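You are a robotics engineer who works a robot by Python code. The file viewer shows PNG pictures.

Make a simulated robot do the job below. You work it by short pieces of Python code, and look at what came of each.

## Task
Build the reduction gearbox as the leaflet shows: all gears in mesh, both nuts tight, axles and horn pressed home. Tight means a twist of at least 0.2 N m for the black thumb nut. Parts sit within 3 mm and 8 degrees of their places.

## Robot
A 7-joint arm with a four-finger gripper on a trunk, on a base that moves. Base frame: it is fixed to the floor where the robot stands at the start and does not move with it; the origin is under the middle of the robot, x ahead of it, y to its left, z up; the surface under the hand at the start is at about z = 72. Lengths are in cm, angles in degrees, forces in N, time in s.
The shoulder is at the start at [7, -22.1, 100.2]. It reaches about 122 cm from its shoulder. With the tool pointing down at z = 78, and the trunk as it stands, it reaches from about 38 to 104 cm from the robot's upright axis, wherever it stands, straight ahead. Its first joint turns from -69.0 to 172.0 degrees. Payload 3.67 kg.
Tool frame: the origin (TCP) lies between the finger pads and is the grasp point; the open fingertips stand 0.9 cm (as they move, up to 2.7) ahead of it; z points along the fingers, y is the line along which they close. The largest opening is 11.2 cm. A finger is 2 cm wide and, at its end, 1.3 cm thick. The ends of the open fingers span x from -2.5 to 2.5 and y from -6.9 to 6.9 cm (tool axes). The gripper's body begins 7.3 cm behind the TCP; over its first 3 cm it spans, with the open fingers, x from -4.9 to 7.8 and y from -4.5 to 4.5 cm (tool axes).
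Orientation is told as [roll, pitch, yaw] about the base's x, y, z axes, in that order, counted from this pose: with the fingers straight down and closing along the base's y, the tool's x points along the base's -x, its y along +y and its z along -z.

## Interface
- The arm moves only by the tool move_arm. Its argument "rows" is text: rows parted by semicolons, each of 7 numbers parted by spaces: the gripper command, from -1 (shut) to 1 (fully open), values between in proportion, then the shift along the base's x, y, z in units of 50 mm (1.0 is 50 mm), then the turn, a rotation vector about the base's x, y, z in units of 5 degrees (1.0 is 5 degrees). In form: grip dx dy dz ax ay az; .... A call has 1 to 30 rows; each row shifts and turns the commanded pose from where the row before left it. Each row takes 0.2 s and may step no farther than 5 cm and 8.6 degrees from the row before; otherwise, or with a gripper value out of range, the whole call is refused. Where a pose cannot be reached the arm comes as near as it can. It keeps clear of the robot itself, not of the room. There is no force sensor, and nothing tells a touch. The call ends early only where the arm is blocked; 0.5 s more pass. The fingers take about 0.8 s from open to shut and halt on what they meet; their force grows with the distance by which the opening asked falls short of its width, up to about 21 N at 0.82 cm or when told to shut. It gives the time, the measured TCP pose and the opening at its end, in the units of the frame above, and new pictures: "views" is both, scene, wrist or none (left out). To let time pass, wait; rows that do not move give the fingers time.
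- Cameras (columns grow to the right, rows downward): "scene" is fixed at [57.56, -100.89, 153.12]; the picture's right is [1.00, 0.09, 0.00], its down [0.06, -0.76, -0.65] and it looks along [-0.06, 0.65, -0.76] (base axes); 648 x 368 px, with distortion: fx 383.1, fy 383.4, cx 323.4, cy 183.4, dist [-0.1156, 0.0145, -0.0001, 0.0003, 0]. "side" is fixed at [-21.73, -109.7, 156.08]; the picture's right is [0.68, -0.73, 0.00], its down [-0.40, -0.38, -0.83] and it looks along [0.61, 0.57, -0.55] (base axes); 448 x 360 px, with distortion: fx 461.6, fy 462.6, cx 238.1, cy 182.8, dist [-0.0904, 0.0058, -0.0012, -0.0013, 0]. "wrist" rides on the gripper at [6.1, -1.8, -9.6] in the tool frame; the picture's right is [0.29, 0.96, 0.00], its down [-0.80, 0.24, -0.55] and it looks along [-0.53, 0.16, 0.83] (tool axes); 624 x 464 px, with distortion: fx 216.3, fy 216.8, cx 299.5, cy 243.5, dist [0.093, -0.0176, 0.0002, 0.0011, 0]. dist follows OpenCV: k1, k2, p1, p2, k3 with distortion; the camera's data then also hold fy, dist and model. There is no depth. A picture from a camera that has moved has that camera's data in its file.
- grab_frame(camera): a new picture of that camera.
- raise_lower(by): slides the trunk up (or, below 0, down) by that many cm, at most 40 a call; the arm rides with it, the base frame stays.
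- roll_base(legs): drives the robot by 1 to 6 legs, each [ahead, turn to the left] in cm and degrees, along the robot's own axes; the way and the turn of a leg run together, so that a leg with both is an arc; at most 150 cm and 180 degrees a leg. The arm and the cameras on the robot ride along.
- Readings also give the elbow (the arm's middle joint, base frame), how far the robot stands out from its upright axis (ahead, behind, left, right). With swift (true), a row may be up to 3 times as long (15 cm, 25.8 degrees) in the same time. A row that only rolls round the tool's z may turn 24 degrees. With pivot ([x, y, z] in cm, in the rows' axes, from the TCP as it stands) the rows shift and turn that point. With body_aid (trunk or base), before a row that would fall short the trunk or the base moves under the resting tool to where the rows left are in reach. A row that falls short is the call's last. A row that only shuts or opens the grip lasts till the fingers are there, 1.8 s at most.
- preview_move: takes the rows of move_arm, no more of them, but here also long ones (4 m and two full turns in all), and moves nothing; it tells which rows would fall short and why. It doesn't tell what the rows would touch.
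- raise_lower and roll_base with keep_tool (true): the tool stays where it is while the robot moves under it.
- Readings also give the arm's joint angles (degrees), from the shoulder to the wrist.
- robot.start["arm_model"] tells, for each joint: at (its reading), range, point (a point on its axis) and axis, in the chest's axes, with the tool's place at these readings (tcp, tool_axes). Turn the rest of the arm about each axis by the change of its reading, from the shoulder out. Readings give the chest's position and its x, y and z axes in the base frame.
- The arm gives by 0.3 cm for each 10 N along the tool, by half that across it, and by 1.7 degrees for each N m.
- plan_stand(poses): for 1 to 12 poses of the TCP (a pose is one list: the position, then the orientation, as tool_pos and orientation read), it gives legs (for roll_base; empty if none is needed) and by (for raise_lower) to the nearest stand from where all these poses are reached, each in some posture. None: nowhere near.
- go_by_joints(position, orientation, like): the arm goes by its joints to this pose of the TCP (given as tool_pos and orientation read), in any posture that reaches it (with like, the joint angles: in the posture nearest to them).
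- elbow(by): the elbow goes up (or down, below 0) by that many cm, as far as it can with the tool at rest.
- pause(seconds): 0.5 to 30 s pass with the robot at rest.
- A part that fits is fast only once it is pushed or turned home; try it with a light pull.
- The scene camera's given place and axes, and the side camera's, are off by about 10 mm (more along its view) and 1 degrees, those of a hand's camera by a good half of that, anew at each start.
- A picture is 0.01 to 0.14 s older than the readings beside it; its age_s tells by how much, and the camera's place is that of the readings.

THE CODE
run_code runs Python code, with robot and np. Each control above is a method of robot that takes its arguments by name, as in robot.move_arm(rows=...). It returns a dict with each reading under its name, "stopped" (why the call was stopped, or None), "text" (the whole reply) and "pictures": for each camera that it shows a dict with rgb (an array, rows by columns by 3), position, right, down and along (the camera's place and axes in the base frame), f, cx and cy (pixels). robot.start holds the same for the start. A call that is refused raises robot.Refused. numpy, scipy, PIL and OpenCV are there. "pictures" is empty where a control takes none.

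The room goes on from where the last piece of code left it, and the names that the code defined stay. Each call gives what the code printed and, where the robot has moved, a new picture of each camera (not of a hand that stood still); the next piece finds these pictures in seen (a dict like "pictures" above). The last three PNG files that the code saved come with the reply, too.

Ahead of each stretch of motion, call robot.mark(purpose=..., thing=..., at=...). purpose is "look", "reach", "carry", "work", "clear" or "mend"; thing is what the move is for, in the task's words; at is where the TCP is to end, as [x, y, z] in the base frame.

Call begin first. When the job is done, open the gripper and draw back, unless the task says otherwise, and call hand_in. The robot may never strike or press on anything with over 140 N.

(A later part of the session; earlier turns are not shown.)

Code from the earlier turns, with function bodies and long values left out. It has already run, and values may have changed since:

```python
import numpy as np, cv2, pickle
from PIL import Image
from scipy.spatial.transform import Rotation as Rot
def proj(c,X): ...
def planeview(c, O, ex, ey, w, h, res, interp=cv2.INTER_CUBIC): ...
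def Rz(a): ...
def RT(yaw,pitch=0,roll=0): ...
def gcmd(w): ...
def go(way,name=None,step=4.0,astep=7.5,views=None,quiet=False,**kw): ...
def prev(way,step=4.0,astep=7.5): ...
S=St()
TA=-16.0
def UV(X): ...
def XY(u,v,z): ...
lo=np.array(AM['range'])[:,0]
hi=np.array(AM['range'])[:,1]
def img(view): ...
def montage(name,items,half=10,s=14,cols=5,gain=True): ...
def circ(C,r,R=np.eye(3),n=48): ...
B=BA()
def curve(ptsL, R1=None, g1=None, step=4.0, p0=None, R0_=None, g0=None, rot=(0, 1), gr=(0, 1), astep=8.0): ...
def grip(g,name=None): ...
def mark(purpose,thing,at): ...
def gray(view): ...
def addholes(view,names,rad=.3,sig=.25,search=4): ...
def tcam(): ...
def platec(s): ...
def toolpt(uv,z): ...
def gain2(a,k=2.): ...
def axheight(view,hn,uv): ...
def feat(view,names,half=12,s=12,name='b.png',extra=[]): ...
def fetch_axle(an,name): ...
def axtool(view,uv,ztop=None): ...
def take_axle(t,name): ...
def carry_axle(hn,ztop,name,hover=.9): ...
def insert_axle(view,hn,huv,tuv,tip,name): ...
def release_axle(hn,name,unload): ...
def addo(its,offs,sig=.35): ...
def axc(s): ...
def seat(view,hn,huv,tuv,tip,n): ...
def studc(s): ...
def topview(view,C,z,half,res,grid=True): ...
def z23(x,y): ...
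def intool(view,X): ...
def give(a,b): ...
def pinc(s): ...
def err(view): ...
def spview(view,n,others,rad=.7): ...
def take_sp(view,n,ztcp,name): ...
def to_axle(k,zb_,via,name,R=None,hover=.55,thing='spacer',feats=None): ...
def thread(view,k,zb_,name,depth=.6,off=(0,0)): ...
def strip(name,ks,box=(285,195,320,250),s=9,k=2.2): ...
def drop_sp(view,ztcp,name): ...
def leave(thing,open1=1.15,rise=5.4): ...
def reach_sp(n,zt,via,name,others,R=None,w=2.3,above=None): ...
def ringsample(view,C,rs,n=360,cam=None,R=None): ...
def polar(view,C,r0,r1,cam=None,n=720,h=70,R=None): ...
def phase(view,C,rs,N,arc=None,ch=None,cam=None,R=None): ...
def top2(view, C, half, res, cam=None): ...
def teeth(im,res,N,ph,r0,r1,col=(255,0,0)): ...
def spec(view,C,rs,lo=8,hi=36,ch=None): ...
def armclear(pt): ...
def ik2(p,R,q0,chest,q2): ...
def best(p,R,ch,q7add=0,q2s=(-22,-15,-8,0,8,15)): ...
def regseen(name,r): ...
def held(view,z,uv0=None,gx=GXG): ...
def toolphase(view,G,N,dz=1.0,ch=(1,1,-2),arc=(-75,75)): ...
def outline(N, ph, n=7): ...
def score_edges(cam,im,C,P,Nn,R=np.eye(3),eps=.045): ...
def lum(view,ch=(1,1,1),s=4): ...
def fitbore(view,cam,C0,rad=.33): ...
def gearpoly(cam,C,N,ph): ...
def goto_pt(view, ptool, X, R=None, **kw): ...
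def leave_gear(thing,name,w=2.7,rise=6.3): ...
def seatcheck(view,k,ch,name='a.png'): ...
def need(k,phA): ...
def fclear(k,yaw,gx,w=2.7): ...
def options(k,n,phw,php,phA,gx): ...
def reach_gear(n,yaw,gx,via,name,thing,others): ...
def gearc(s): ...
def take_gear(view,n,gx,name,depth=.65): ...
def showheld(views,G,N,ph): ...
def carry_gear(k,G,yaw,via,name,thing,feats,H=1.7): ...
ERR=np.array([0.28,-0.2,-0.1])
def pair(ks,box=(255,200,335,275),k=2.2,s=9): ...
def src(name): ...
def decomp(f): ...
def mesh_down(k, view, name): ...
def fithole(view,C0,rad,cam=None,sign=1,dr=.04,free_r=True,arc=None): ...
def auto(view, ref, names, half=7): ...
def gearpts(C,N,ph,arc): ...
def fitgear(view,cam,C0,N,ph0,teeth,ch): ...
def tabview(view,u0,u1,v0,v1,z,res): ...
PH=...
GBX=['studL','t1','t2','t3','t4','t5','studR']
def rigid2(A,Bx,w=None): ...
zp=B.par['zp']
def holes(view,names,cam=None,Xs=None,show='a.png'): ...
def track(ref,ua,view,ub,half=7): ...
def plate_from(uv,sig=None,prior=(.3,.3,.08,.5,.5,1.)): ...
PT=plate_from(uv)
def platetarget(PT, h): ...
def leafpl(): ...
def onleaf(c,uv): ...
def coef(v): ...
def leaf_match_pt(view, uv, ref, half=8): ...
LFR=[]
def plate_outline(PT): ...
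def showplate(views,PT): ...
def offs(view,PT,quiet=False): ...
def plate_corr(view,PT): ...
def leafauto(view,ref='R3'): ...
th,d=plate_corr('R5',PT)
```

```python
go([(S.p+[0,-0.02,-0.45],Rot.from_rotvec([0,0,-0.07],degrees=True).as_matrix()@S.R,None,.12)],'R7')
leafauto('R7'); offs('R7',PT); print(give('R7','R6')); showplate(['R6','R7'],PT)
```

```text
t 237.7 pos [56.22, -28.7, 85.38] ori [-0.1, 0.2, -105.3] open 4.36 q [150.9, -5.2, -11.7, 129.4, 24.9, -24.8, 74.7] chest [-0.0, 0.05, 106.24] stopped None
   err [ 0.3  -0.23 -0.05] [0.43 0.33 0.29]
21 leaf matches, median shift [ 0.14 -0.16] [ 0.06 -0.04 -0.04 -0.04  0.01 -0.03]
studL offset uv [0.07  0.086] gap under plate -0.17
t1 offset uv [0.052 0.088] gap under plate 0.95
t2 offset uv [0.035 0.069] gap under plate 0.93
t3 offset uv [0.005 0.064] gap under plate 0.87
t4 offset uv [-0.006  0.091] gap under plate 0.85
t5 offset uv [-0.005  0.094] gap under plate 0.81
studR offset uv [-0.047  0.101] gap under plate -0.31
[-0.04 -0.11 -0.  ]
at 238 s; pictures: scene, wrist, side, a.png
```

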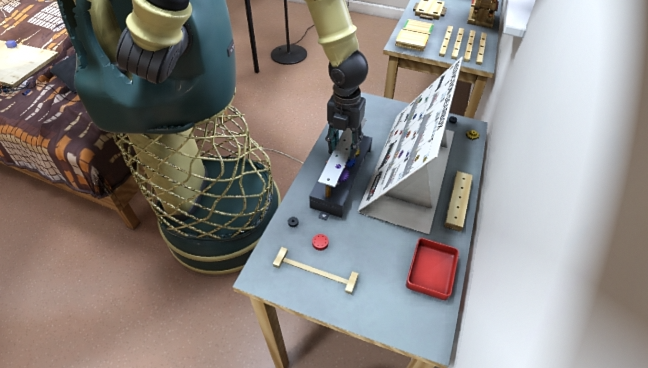

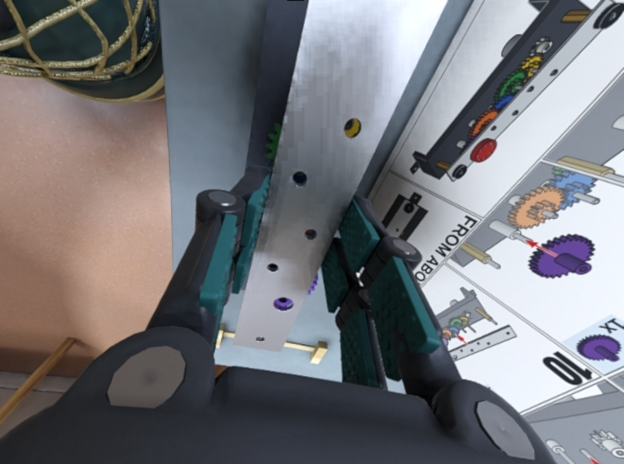

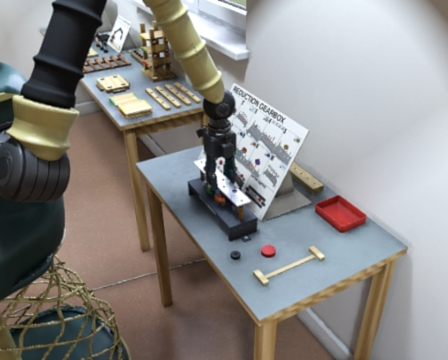

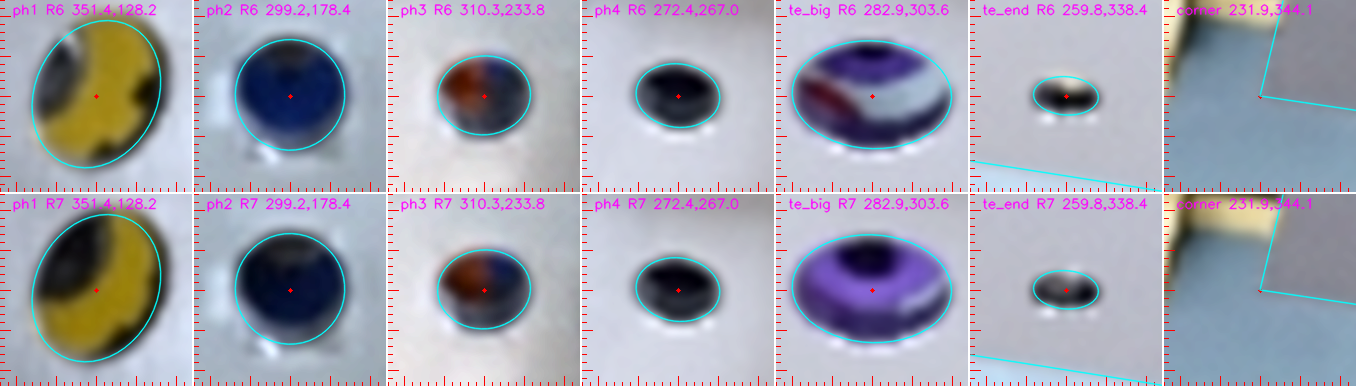

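```python
go([(S.p+XY(0,0.06,-0.1),None,None,.12),(S.p+XY(0,0.06,-0.42),None,None,.12)],'R8')
leafauto('R8'); offs('R8',PT); print(give('R8','R6')); showplate(['R7','R8'],PT)
```

```text
t 238.9 pos [56.19, -28.53, 84.97] ori [-0.1, 0.2, -105.3] open 4.36 q [150.5, -5.0, -11.6, 129.3, 25.0, -24.4, 74.6] chest [0.01, 0.06, 106.24] stopped None
   err [ 0.26 -0.11 -0.04] [0.43 0.33 0.29]
20 leaf matches, median shift [0.89 0.32] [ 0.01 -0.01 -0.05 -0.02  0.02 -0.03]
studL offset uv [ 0.061 -0.004] gap under plate -0.55
t1 offset uv [ 0.041 -0.003] gap under plate 0.57
t2 offset uv [ 0.024 -0.021] gap under plate 0.54
t3 offset uv [-0.008 -0.027] gap under plate 0.48
t4 offset uv [-0.02  0.  ] gap under plate 0.46
t5 offset uv [-0.02   0.003] gap under plate 0.42
studR offset uv [-0.065  0.01 ] gap under plate -0.69
[-0.02 -0.08  0.03]
at 239 s; pictures: scene, wrist, side, a.png
```

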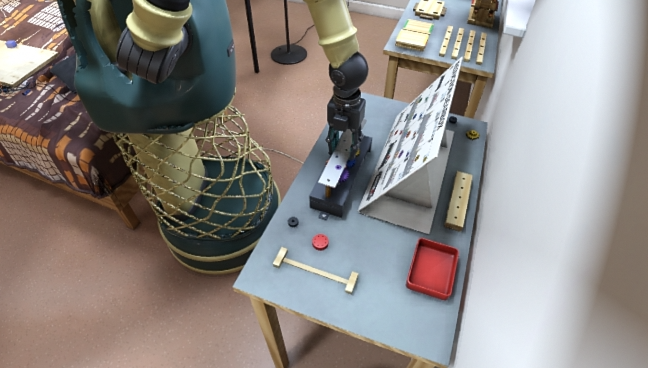

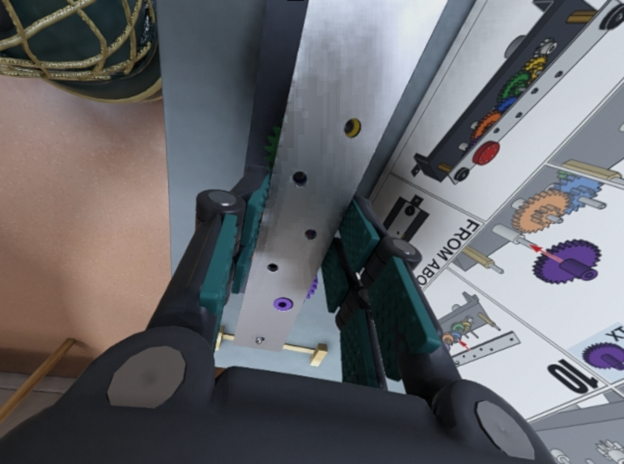

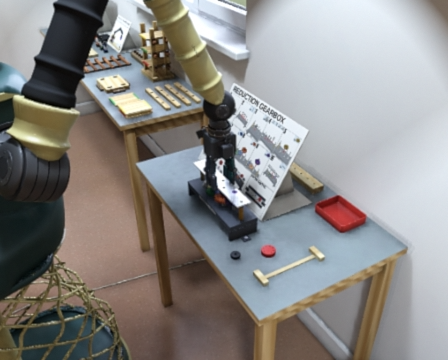

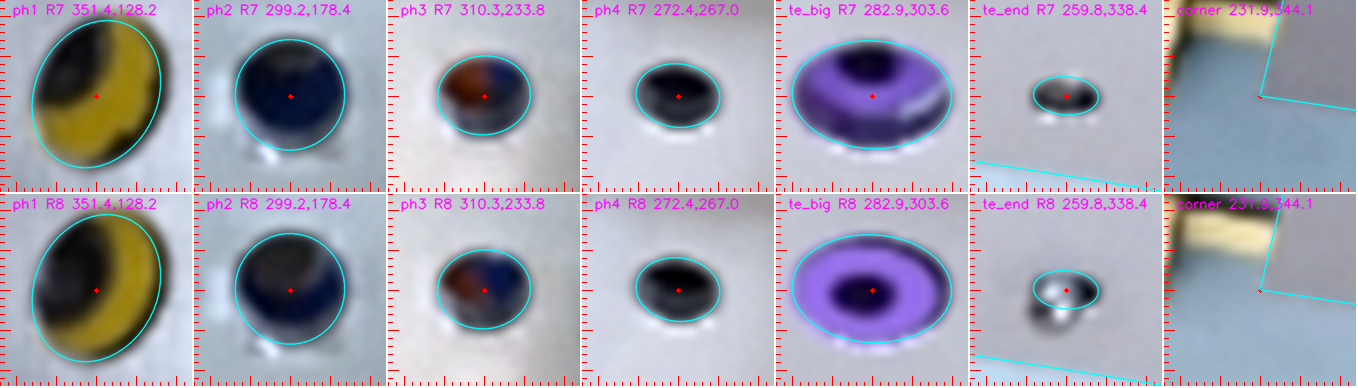

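```python
Rn=Rot.from_rotvec(XY(-0.25,0,0),degrees=True).as_matrix()@S.R
go([(S.p+[0,0,-0.85],Rn,None,.15)],'R9')
leafauto('R9'); offs('R9',PT); print(give('R9','R6')); showplate(['R8','R9'],PT)
```

```text
t 240.5 pos [56.26, -28.64, 84.12] ori [-0.1, 0.2, -105.3] open 4.36 q [149.5, -4.6, -11.3, 129.3, 25.3, -23.3, 74.4] chest [-0.0, 0.05, 106.24] stopped None
   err [ 0.33 -0.22 -0.04] [0.67 0.26 0.29]
16 leaf matches, median shift [1.32 0.09] [-0.05 -0.01 -0.02 -0.01  0.01 -0.01]
studL offset uv [ 0.077 -0.028] gap under plate -1.46
t1 offset uv [ 0.054 -0.027] gap under plate -0.35
t2 offset uv [ 0.035 -0.045] gap under plate -0.38
t3 offset uv [ 0.003 -0.051] gap under plate -0.44
t4 offset uv [-0.01  -0.024] gap under plate -0.46
t5 offset uv [-0.012 -0.021] gap under plate -0.5
studR offset uv [-0.058 -0.014] gap under plate -1.61
[-0.02 -0.06 -0.04]
at 240 s; pictures: scene, wrist, side, a.png
```

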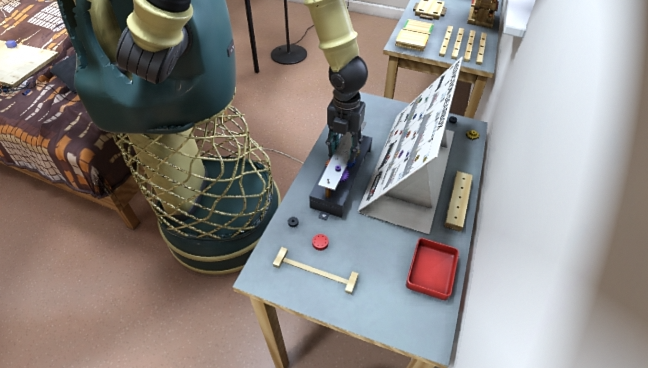

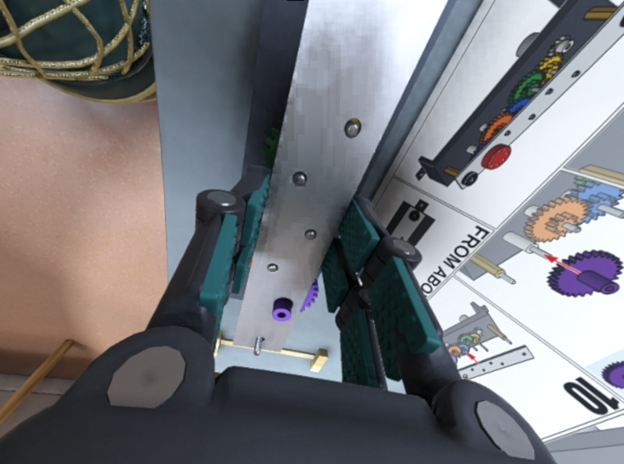

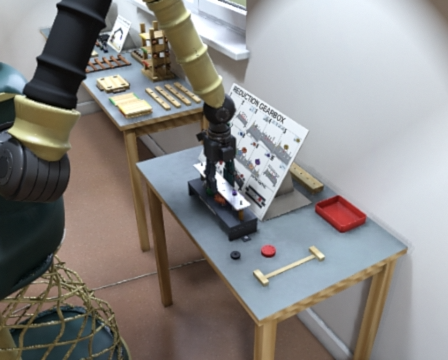

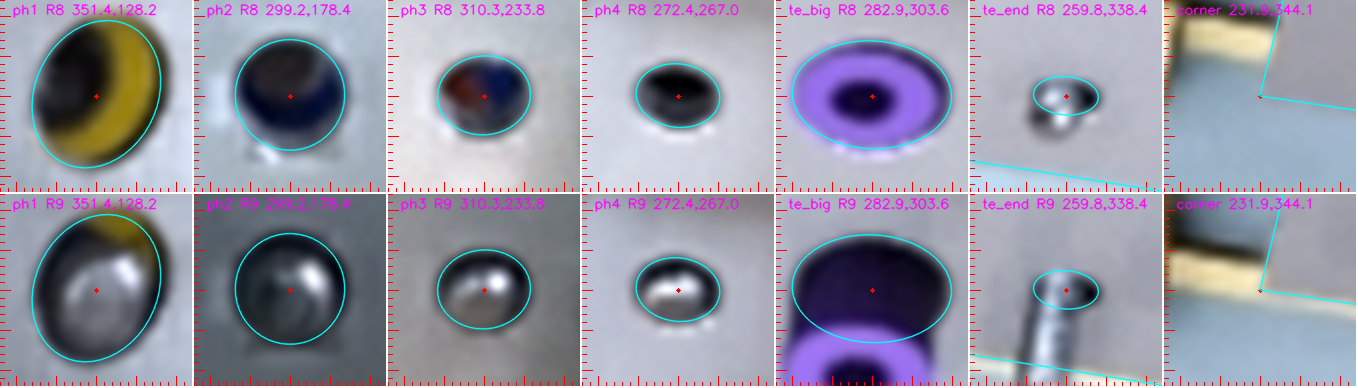

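```python
go([(S.p+[0,0,-0.27],None,None,.14),(None,None,None)],'R10')
leafauto('R10'); offs('R10',PT); print(give('R10','R9')); showplate(['R9','R10'],PT)
```

```text
t 241.1 pos [56.23, -28.55, 83.85] ori [-0.1, 0.2, -105.3] open 4.36 q [149.3, -4.6, -11.3, 129.3, 25.3, -23.1, 74.4] chest [0.01, 0.05, 106.24] stopped None
   err [ 0.3  -0.13 -0.04] [0.67 0.26 0.29]
16 leaf matches, median shift [ 0.75 -0.04] [-0.01 -0.03 -0.02 -0.03  0.02  0.  ]
studL offset uv [0.042 0.003] gap under plate -1.69
t1 offset uv [0.025 0.005] gap under plate -0.57
t2 offset uv [ 0.01  -0.014] gap under plate -0.6
t3 offset uv [-0.02  -0.019] gap under plate -0.66
t4 offset uv [-0.03   0.007] gap under plate -0.68
t5 offset uv [-0.028  0.011] gap under plate -0.72
studR offset uv [-0.069  0.017] gap under plate -1.83
[ 0.01 -0.04  0.05]
at 241 s; pictures: scene, wrist, side, a.png
```

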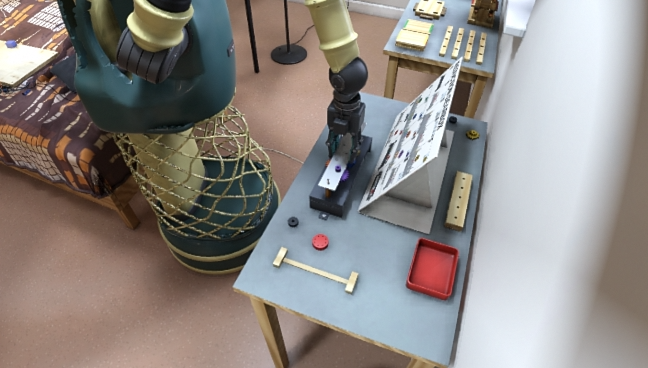

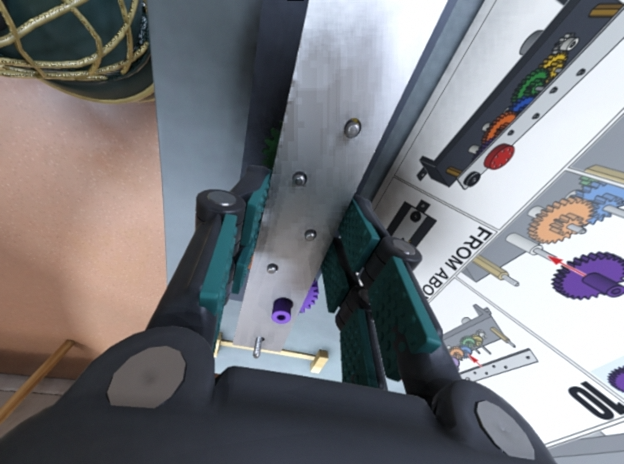

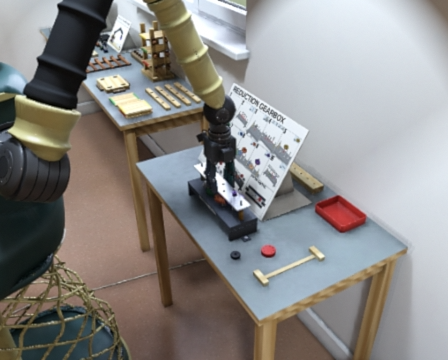

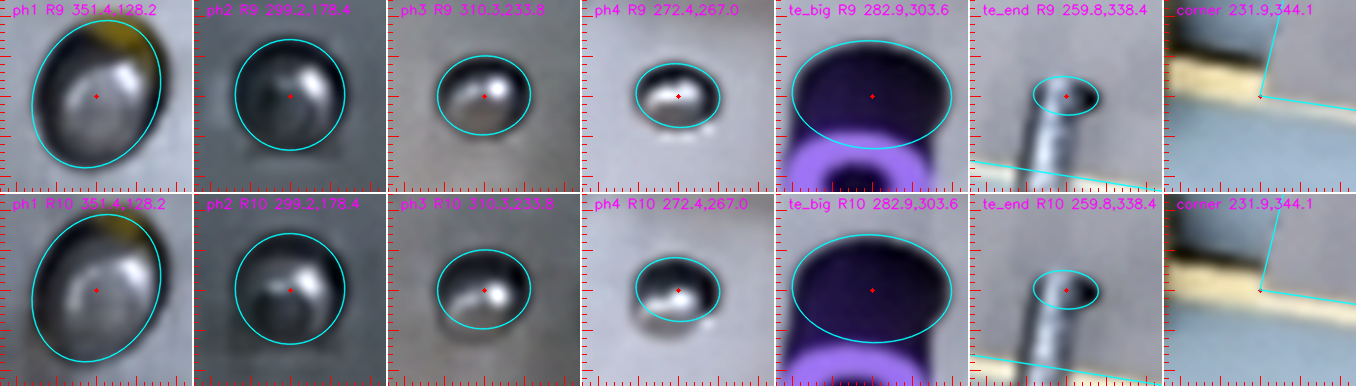

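```python
items=[]
for v,s_ in [('O6','studL'),('Q8','studL'),('O5','studL'),('N8','studR'),('P7','studR'),('Q8','studR')]:
    c=B.cam(v); X=B.X[s_].copy(); polys=[]
    for h in [4.5]:
        polys+= [proj(c,circ([X[0],X[1],zp+h],.3)),proj(c,circ([X[0],X[1],zp+h],.6))]
    items.append((s_+v,v,proj(c,[X[0],X[1],zp+4.5])[0],polys))
montage('a.png',items,half=26,s=9,cols=3)
```

```text
at 241 s; pictures: a.png
```

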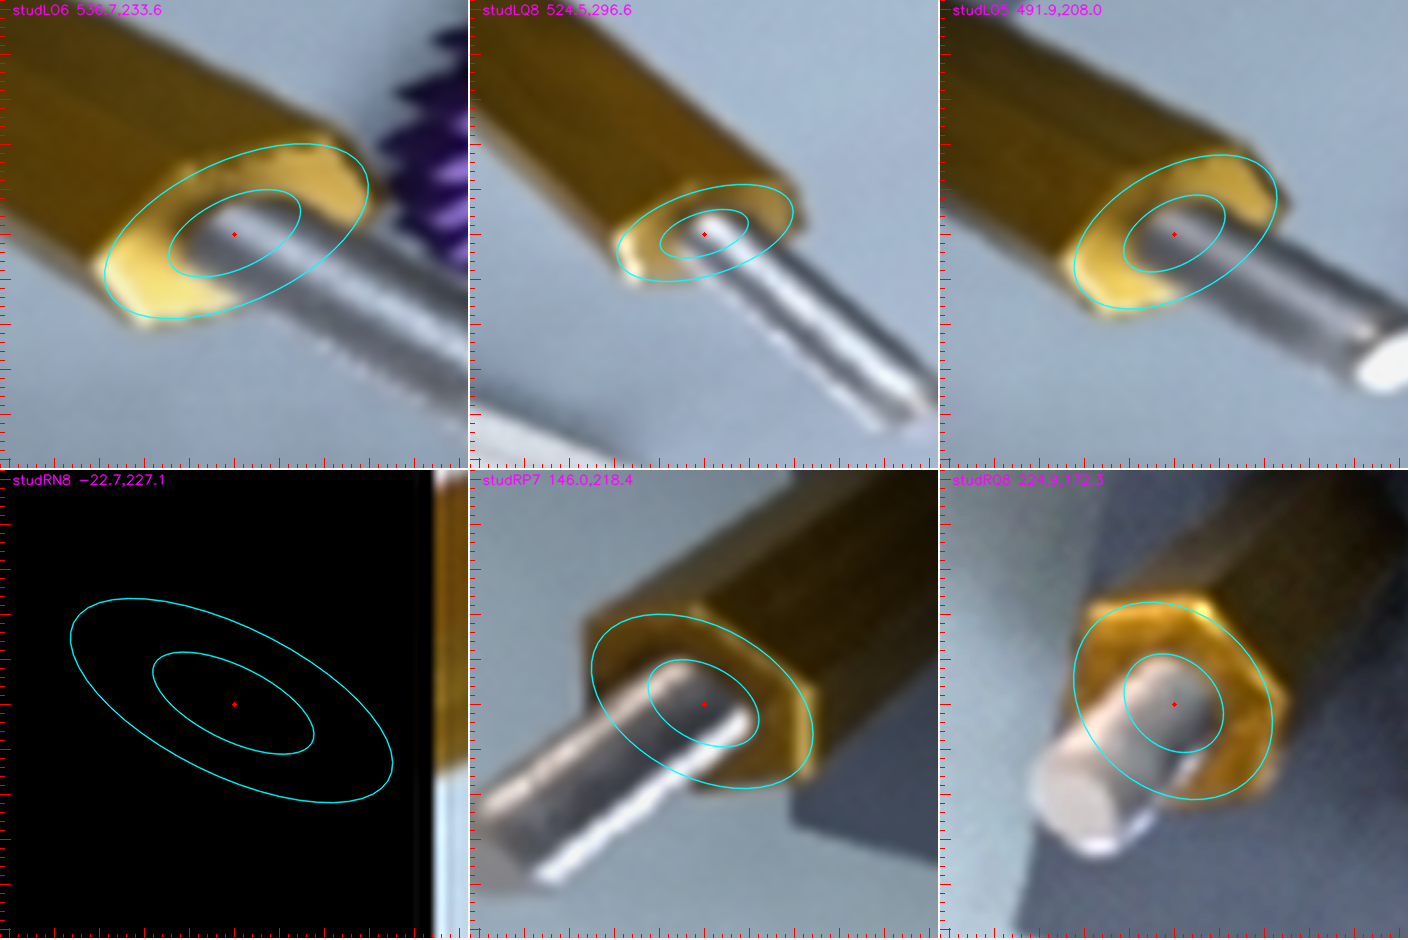

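```python
go([(S.p+[0,0,-0.14],None,None,.14),(None,None,None)],'R11',quiet=True)
leafauto('R11'); offs('R11',PT); print(give('R11','R9'))
p0=S.p.copy(); mark('clear','top plate',p0+[0,0,5])
go([(None,None,gcmd(5.3)),(None,None,None),(p0+[0,0,5],None,None,2.5)],'R12')
print(lo,hi)
```

```text
16 leaf matches, median shift [-0.41 -0.8 ] [-0.04  0.01  0.07 -0.02 -0.03 -0.  ]
studL offset uv [-0.003  0.   ] gap under plate -1.88
t1 offset uv [-0.01   0.003] gap under plate -0.71
t2 offset uv [-0.021 -0.018] gap under plate -0.73
t3 offset uv [-0.046 -0.02 ] gap under plate -0.76
t4 offset uv [-0.05   0.003] gap under plate -0.76
t5 offset uv [-0.043  0.01 ] gap under plate -0.77
studR offset uv [-0.077  0.015] gap under plate -1.85
[ 0.03 -0.03  0.09]
t 243.7 pos [56.24, -28.65, 88.86] ori [0.1, -0.2, -105.4] open 5.24 q [154.5, -6.6, -12.4, 129.1, 23.0, -28.8, 76.7] chest [0.09, 0.11, 106.13] stopped None
   err [ 0.31 -0.23  0.11] [0.23 0.18 0.19]
[ -66.  -23. -147.    2. -164. -115. -172.] [170. 147. 147. 144. 164. 115. 172.]
at 244 s; pictures: scene, wrist, side
```

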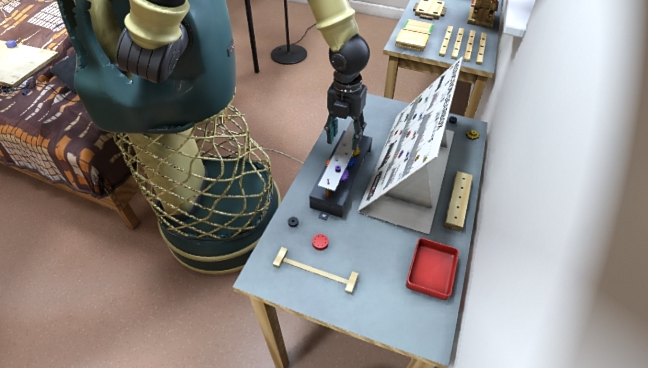

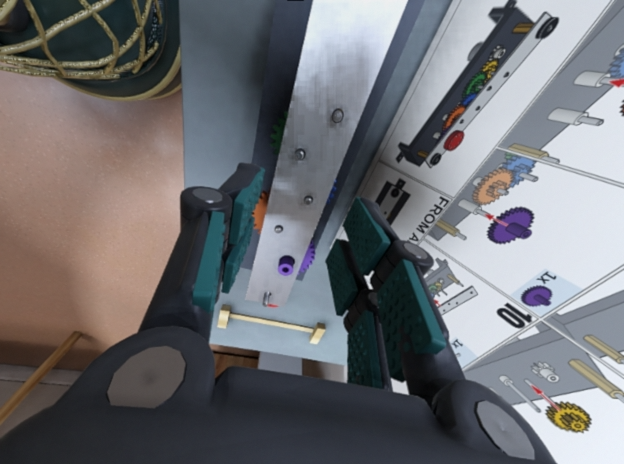

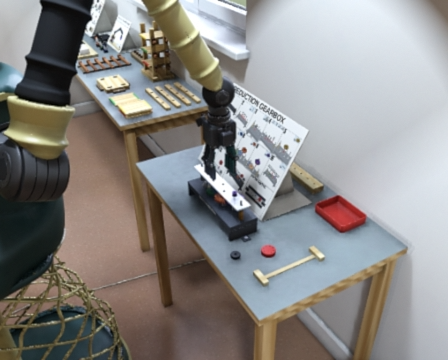

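```python
leafauto('R12')
O,n=leafpl(); a=np.radians(B.par['lyaw']); t_=np.radians(B.par['ltilt'])
ex=-np.array([-np.sin(a),np.cos(a),0]); up=np.array([np.cos(a)*np.sin(t_),np.sin(a)*np.sin(t_),np.cos(t_)])
def leafview(view,x0,x1,y0,y1,res):
    c=B.cam(view); c['rgb']=img(view); return planeview(c,O+ex*x0+up*y1,ex,-up,x1-x0,y1-y0,res)
Image.fromarray(np.vstack([leafview('Q1',-21,1,0,9,60),leafview('O6',-21,1,0,9,60)])).save('a.png')
items=[]
for v in ['R1','R2a','K0','K1','P7','N9']:
    c=B.cam(v); X=B.X['nut1']; items.append((v,v,np.clip(proj(c,X-[0,0,.6])[0],[50,50],[574,414]),[proj(c,circ(X,1.35))]))
montage('b.png',items,half=50,s=4.6,cols=3)
```

```text
21 leaf matches, median shift [ 0.28 -0.05] [ 0.   -0.01 -0.01 -0.03  0.01  0.01]
at 244 s; pictures: a.png, b.png
```

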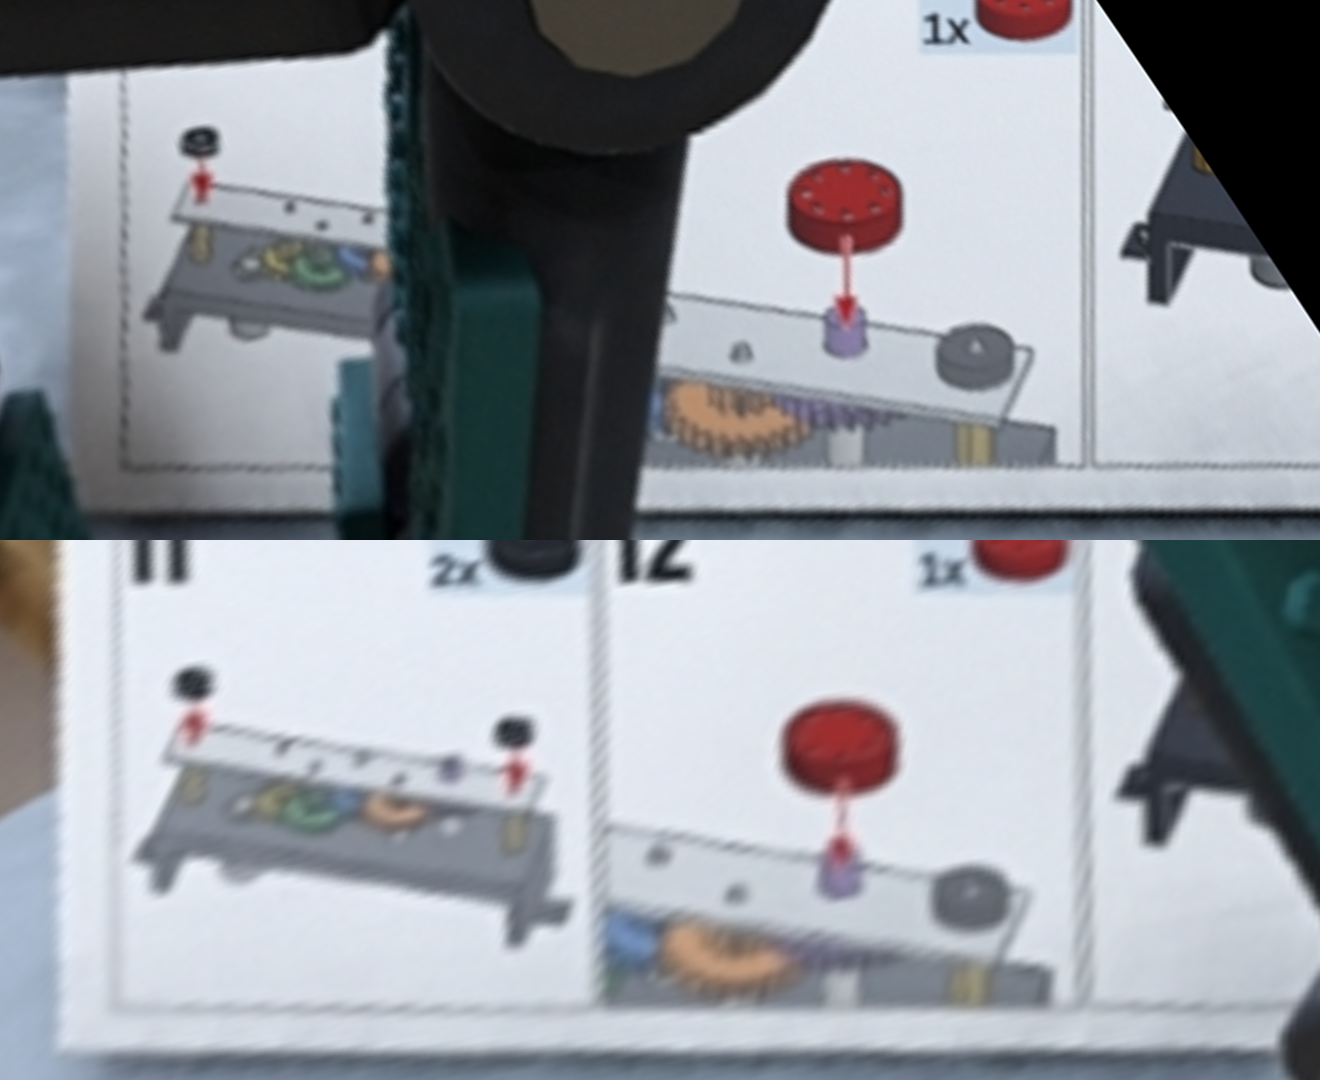

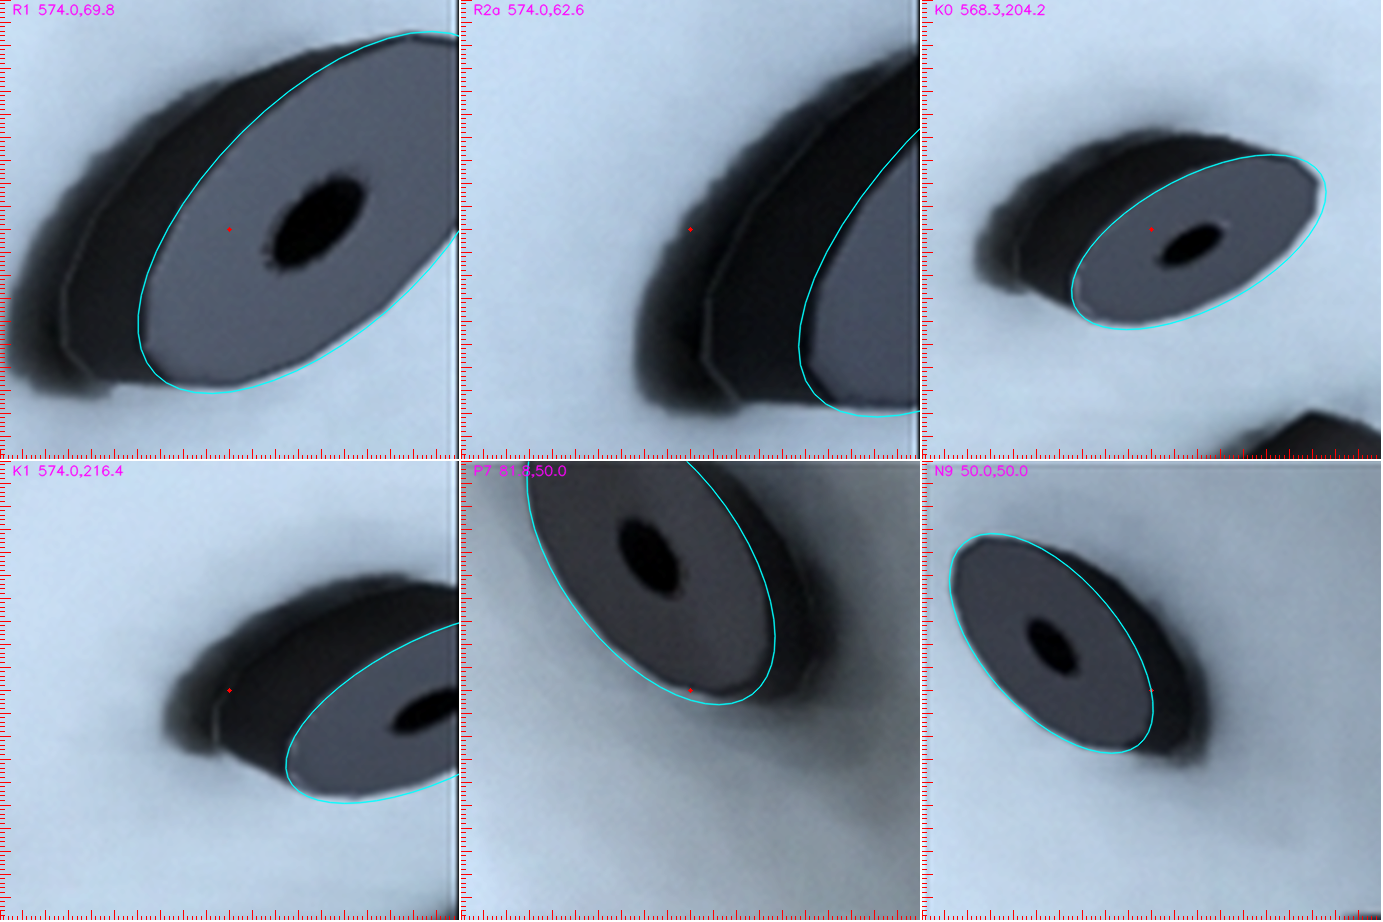

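```python
for n in ['cR1','cR2','cL2','nut1','nut','horn']: print(n,UV(B.X[n]).round(2),B.sd[n].round(2))
def handpts(w):
    P=[]
    for sx in (-2.5,-1.25,0,1.25,2.5):
        for sy in(-1,1):
            for z,y in [(2.6,w/2),(2.6,w/2+1.3),(1,w/2+1.3),(-.5,w/2+1.4),(-1.7,w/2+2.0),(-3,w/2+2.1),(-5,max(w/2+2,3.8)),(-7.3,4.5)]: P.append((sx,sy*y,z))
    for x in np.linspace(-4.9,7.8,8):
        for y in np.linspace(-4.5,4.5,7): P.append((x,y,-7.3))
    return np.array(P)
def boxd(U,lo_,hi_): return np.linalg.norm(np.maximum(np.maximum(np.array(lo_)-U,U-np.array(hi_)),0),axis=1).min()
def gbclear(p,R,w):
    U=(handpts(w)@R.T+p)@Rz(-TA).T
    return round(boxd(U,[56.9,-26.8,72],[67,3,77.15]),1),round(boxd(U,[59.7,-25.3,81.6],[64.2,1.5,82]),1),round(boxd(U,[61.6,-24,81.6],[62.3,-23.3,83.6]),1)
for yaw in range(-106,170,20): print(yaw,gbclear(B.X['nut1']+[0,0,1.7],RT(yaw),3.7))
```

```text
cR1 [ 66.47 -25.35  77.12] [0.01 0.01 0.06]
cR2 [ 57.48 -25.42  77.12] [0.01 0.01 0.06]
cL2 [57.31  1.58 77.12] [0.02 0.02 0.06]
nut1 [ 55.57 -31.66  73.26] [0.02 0.04 0.08]
nut [87.66 24.81 73.19] [0.05 0.3  0.2 ]
horn [ 64.24 -34.61  73.32] [0.02 0.03 0.14]
-106 (np.float64(2.4), np.float64(0.3), np.float64(1.5))
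-86 (np.float64(1.2), np.float64(1.6), np.float64(3.9))
-66 (np.float64(0.5), np.float64(2.8), np.float64(5.1))
-46 (np.float64(1.0), np.float64(3.1), np.float64(5.1))
-26 (np.float64(1.3), np.float64(2.5), np.float64(4.1))
-6 (np.float64(0.6), np.float64(1.1), np.float64(3.1))
14 (np.float64(1.1), np.float64(1.9), np.float64(4.2))
34 (np.float64(2.1), np.float64(2.7), np.float64(4.8))
54 (np.float64(2.9), np.float64(2.5), np.float64(4.4))
74 (np.float64(2.4), np.float64(1.5), np.float64(3.2))
94 (np.float64(1.2), np.float64(1.6), np.float64(3.8))
114 (np.float64(0.5), np.float64(2.8), np.float64(5.1))
134 (np.float64(1.0), np.float64(3.1), np.float64(5.1))
154 (np.float64(1.3), np.float64(2.5), np.float64(4.1))
at 244 s; pictures: none, as the robot has not moved
```

```python
R=RT(40); tg=B.X['nut1']+[0,0,1.7]
mark('reach','black thumb nut',tg)
pc=tg-ERR+[0,0,1.5]
way=curve([XY(59,-23,88.8),XY(55.8,-31,85.5),pc+[0,0,1.5]],R1=R,g1=gcmd(3.6),step=3.5,rot=(0.0,0.72),astep=8.4)+[(pc,None,None,1.5)]
print(len(way),[min(gbclear(w[0]+ERR,w[1] if w[1] is not None else R,(w[2]+1)*5.6 if w[2] is not None else 3.6)) for w in way])
go(way,'S1')
its=feat('S1',['nut1','cR1','cR2','horn','studR'])
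```

```text
21 [np.float64(4.1), np.float64(4.1), np.float64(4.1), np.float64(4.1), np.float64(3.4), np.float64(2.8), np.float64(2.6), np.float64(2.5), np.float64(2.7), np.float64(3.1), np.float64(2.7), np.float64(2.5), np.float64(2.6), np.float64(3.1), np.float64(3.2), np.float64(3.5), np.float64(4.1), np.float64(4.8), np.float64(2.7), np.float64(2.3), np.float64(2.3)]
t 248.4 pos [44.64, -45.82, 76.42] ori [0.0, 0.3, 40.0] open 3.55 q [152.8, 28.4, -23.1, 135.2, -58.2, -14.6, -16.9] chest [0.08, 0.09, 106.09] stopped None
   err [ 0.23 -0.27 -0.14] [-0.19  0.23 -0.  ]
at 248 s; pictures: scene, wrist, side, b.png
```

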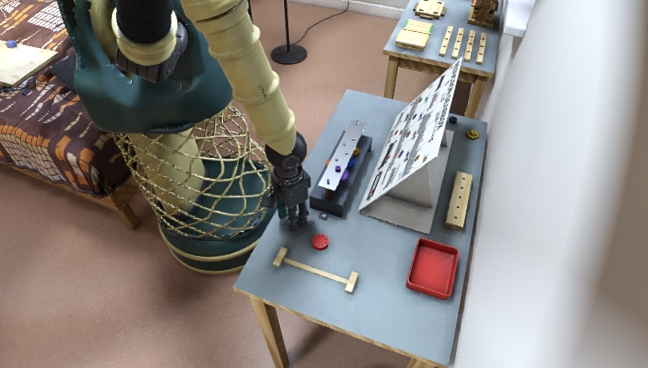

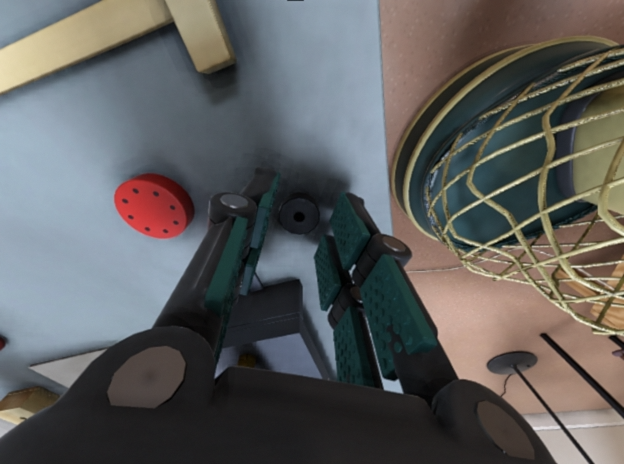

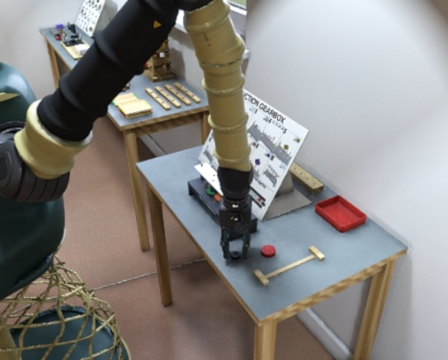

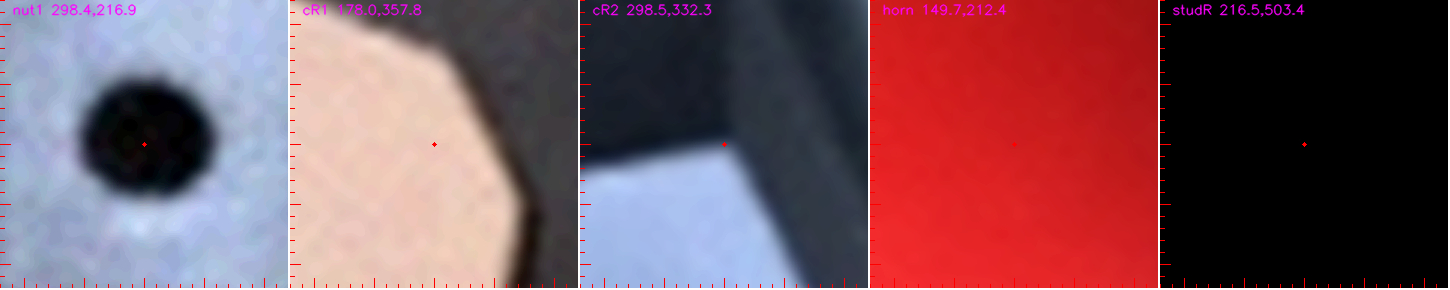

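```python
addo(its,[(0.3,-.5),None,(.6,-.3),None,None])
for v in ['R1','K0']:
    C,rr,sc=fitbore(v,B.cam(v),B.X['nut1']); B.add('nut1',v,proj(B.cam(v),C)[0],.4); print(v,C.round(2),rr,sc)
B.solve(verbose=False); print(B.X['nut1'].round(3),B.sd['nut1'].round(3),B.dv['S1'].round(2),intool('S1',B.X['nut1']).round(3))
print(fitbore('S1',B.cam('S1'),B.X['nut1']))
a=top2('S1',B.X['nut1'],2.2,140); b=top2('S1',B.X['horn'],2.2,140)
Image.fromarray(np.hstack([a,b])).save('a.png')
```

```text
R1 [ 44.68 -45.75  73.26] 0.31 0.99
K0 [ 44.67 -45.82  73.26] 0.271 0.97
[ 44.69  -45.759  73.241] [0.018 0.019 0.064] [ 0.03 -0.01  0.01  0.01  0.   -0.02] [-0.033  0.027  3.243]
(array([ 44.70553073, -45.7544568 ,  73.24132821]), np.float64(0.328), np.float64(0.96))
at 248 s; pictures: a.png
```

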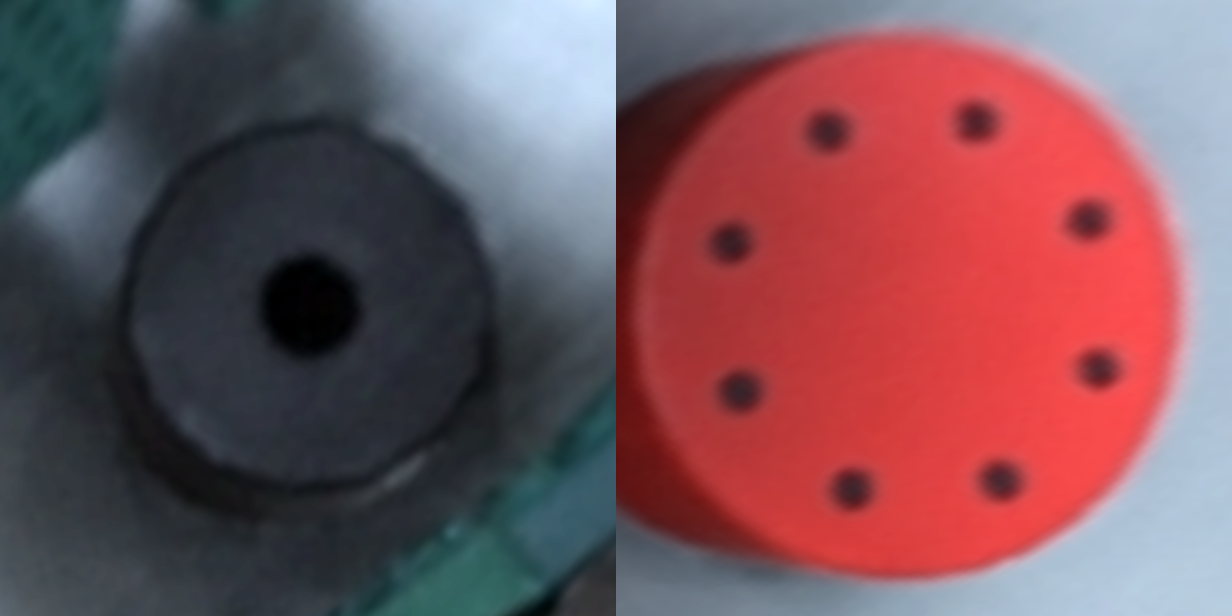

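```python
t=intool('S1',B.X['nut1']); d=S.R@np.array([t[0],t[1],0]); d[2]=-(t[2]-1.72)
go([(S.p+d,None,gcmd(3.2),0.8),(None,None,None)],'S2a')
grip(-1,'S2')
tc=tcam()
zn=np.mean([intool(v,B.X['nut1'])[2] for v in('S2a','S2')]); print(intool('S2a',B.X['nut1']).round(3),intool('S2',B.X['nut1']).round(3))
print(fitbore('S2a',tc,np.array([0,0,zn])),fitbore('S2',tc,np.array([0,0,zn])))
pair(['S2a','S2'],box=(265,190,335,260),s=9,k=2.5)
```

```text
t 249.1 pos [44.85, -45.77, 75.06] ori [0.0, 0.3, 40.0] open 3.21 q [150.1, 27.6, -23.0, 134.9, -58.8, -12.0, -15.9] chest [0.12, 0.1, 106.09] stopped None
   err [ 0.43 -0.26  0.02] [-0.19  0.23 -0.  ]
t 249.6 pos [44.65, -45.73, 75.1] ori [0.0, 0.3, 40.0] open 2.31 q [150.0, 27.5, -23.0, 134.9, -58.8, -11.9, -15.9] chest [0.1, -0.02, 106.15] stopped None
[0.083 0.025 1.806] [ 0.025 -0.015  1.823]
(array([0.02959076, 0.03783225, 1.81443482]), np.float64(0.338), np.float64(0.95)) (array([-0.04768842,  0.00644288,  1.81443482]), np.float64(0.335), np.float64(0.94))
at 250 s; pictures: scene, wrist, side, a.png
```

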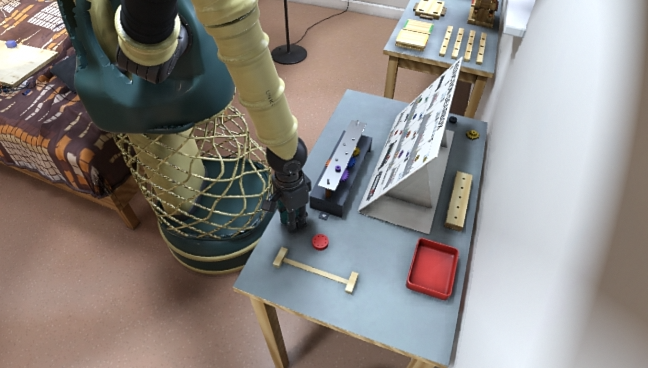

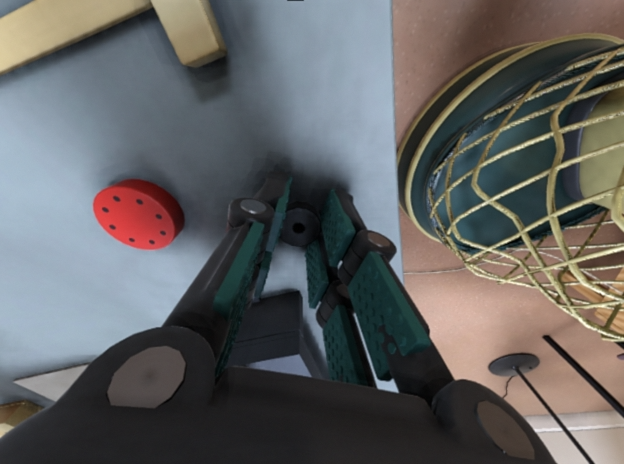

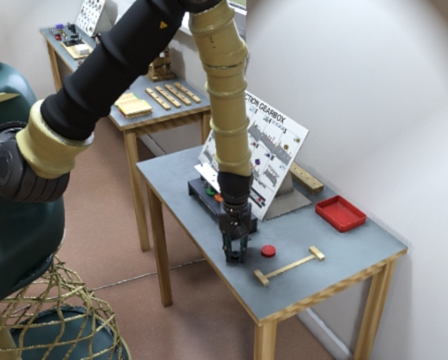

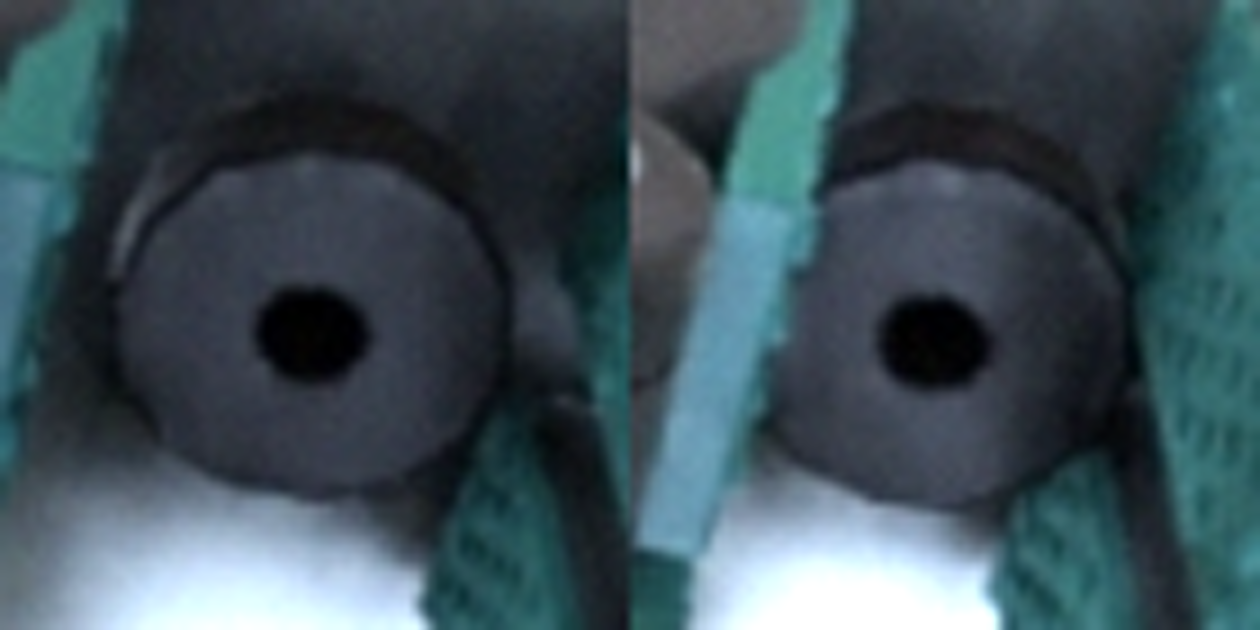

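```python
GN=np.array([-0.045,0.005,1.81]); GNB=GN+[0,0,1.39]
hov=B.X['studR']+[0,0,GNB[2]+0.5]
for y0 in (150,175):
    way=[(S.p+[0,0,11],RT(90),None),(hov,RT(y0),None)]+[(None,RT(y0-30*i),None) for i in range(1,15)]
    r=prev(way)
```

```text
would fall short: row 16 (row 16: the arm would meet the robot's body; short by 0.0 cm and 27.0 degrees; another posture of the arm reaches the last pose; with body_aid the robot looks for a place from which the rows are in reach)
every row is in reach
at 250 s; pictures: scene, wrist, side
```

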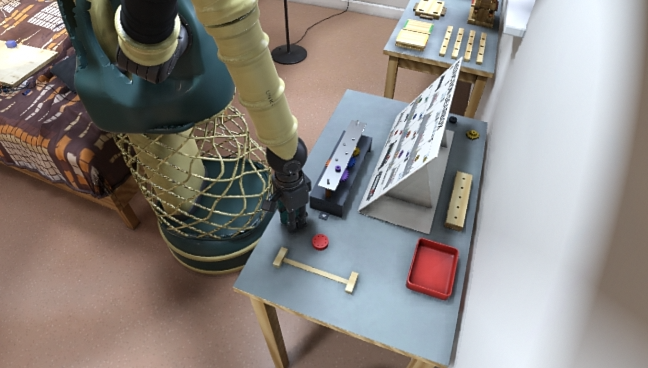

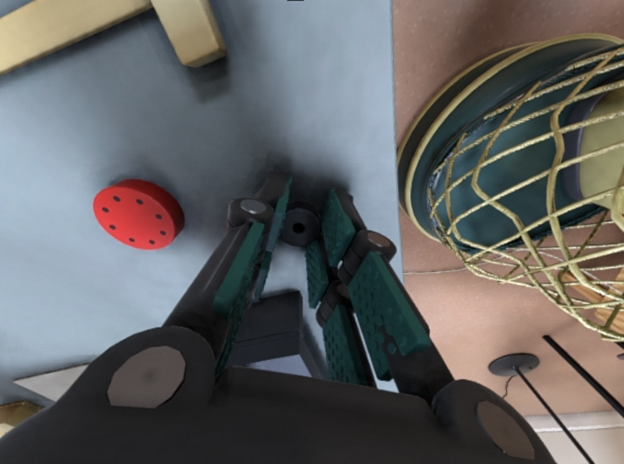

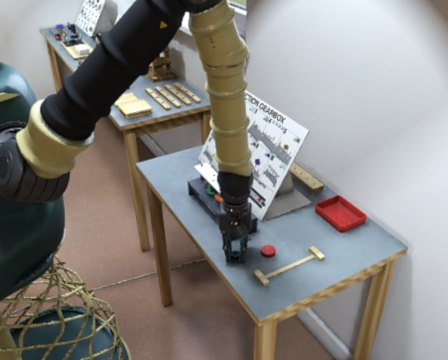

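```python
R=RT(155); pc=B.X['studR']+[0,0,.5]-R@GNB-ERR; p1=S.p+[0,0,1.5]
way=[(p1,None,None,1.5)]+curve([XY(55.8,-31.2,84),XY(58.5,-27.8,88.2),pc+[0,0,.8]],p0=p1,R1=R,step=3,rot=(0.15,1),astep=8.4)+[(pc,None,None,.8)]
R_=S.R; cl=[]
for w in way:
    R_=R_ if w[1] is None else w[1]; cl.append(min(gbclear(w[0]+ERR,R_,2.3)))
print(len(way),cl)
mark('carry','black thumb nut',B.X['studR']+[0,0,-1.56+GNB[2]])
go(way,'S3')
B.X['hub']=np.array([*B.X['t5'][:2],zp+6.22])
its=feat('S3',['hub','t1','t2','t3','t4','studL','cR1','cR2','cL2','horn'])
print(fitbore('S3',tcam(),GN))
```

```text
17 [np.float64(2.3), np.float64(2.2), np.float64(2.4), np.float64(3.1), np.float64(3.8), np.float64(3.7), np.float64(3.2), np.float64(2.8), np.float64(2.8), np.float64(3.2), np.float64(3.3), np.float64(2.6), np.float64(2.0), np.float64(1.9), np.float64(1.9), np.float64(2.0), np.float64(1.3)]
t 253.6 pos [53.07, -39.95, 87.23] ori [-0.2, 0.2, 155.0] open 2.31 q [163.1, 42.4, -2.6, 129.6, -61.8, -45.7, -120.6] chest [0.11, -0.0, 106.15] stopped None
   err [ 0.29 -0.3  -0.11] [ 0.1  -0.27  0.  ]
(array([-0.04882611,  0.06938179,  1.81      ]), np.float64(0.35), np.float64(0.44))
at 254 s; pictures: scene, wrist, side, b.png
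```

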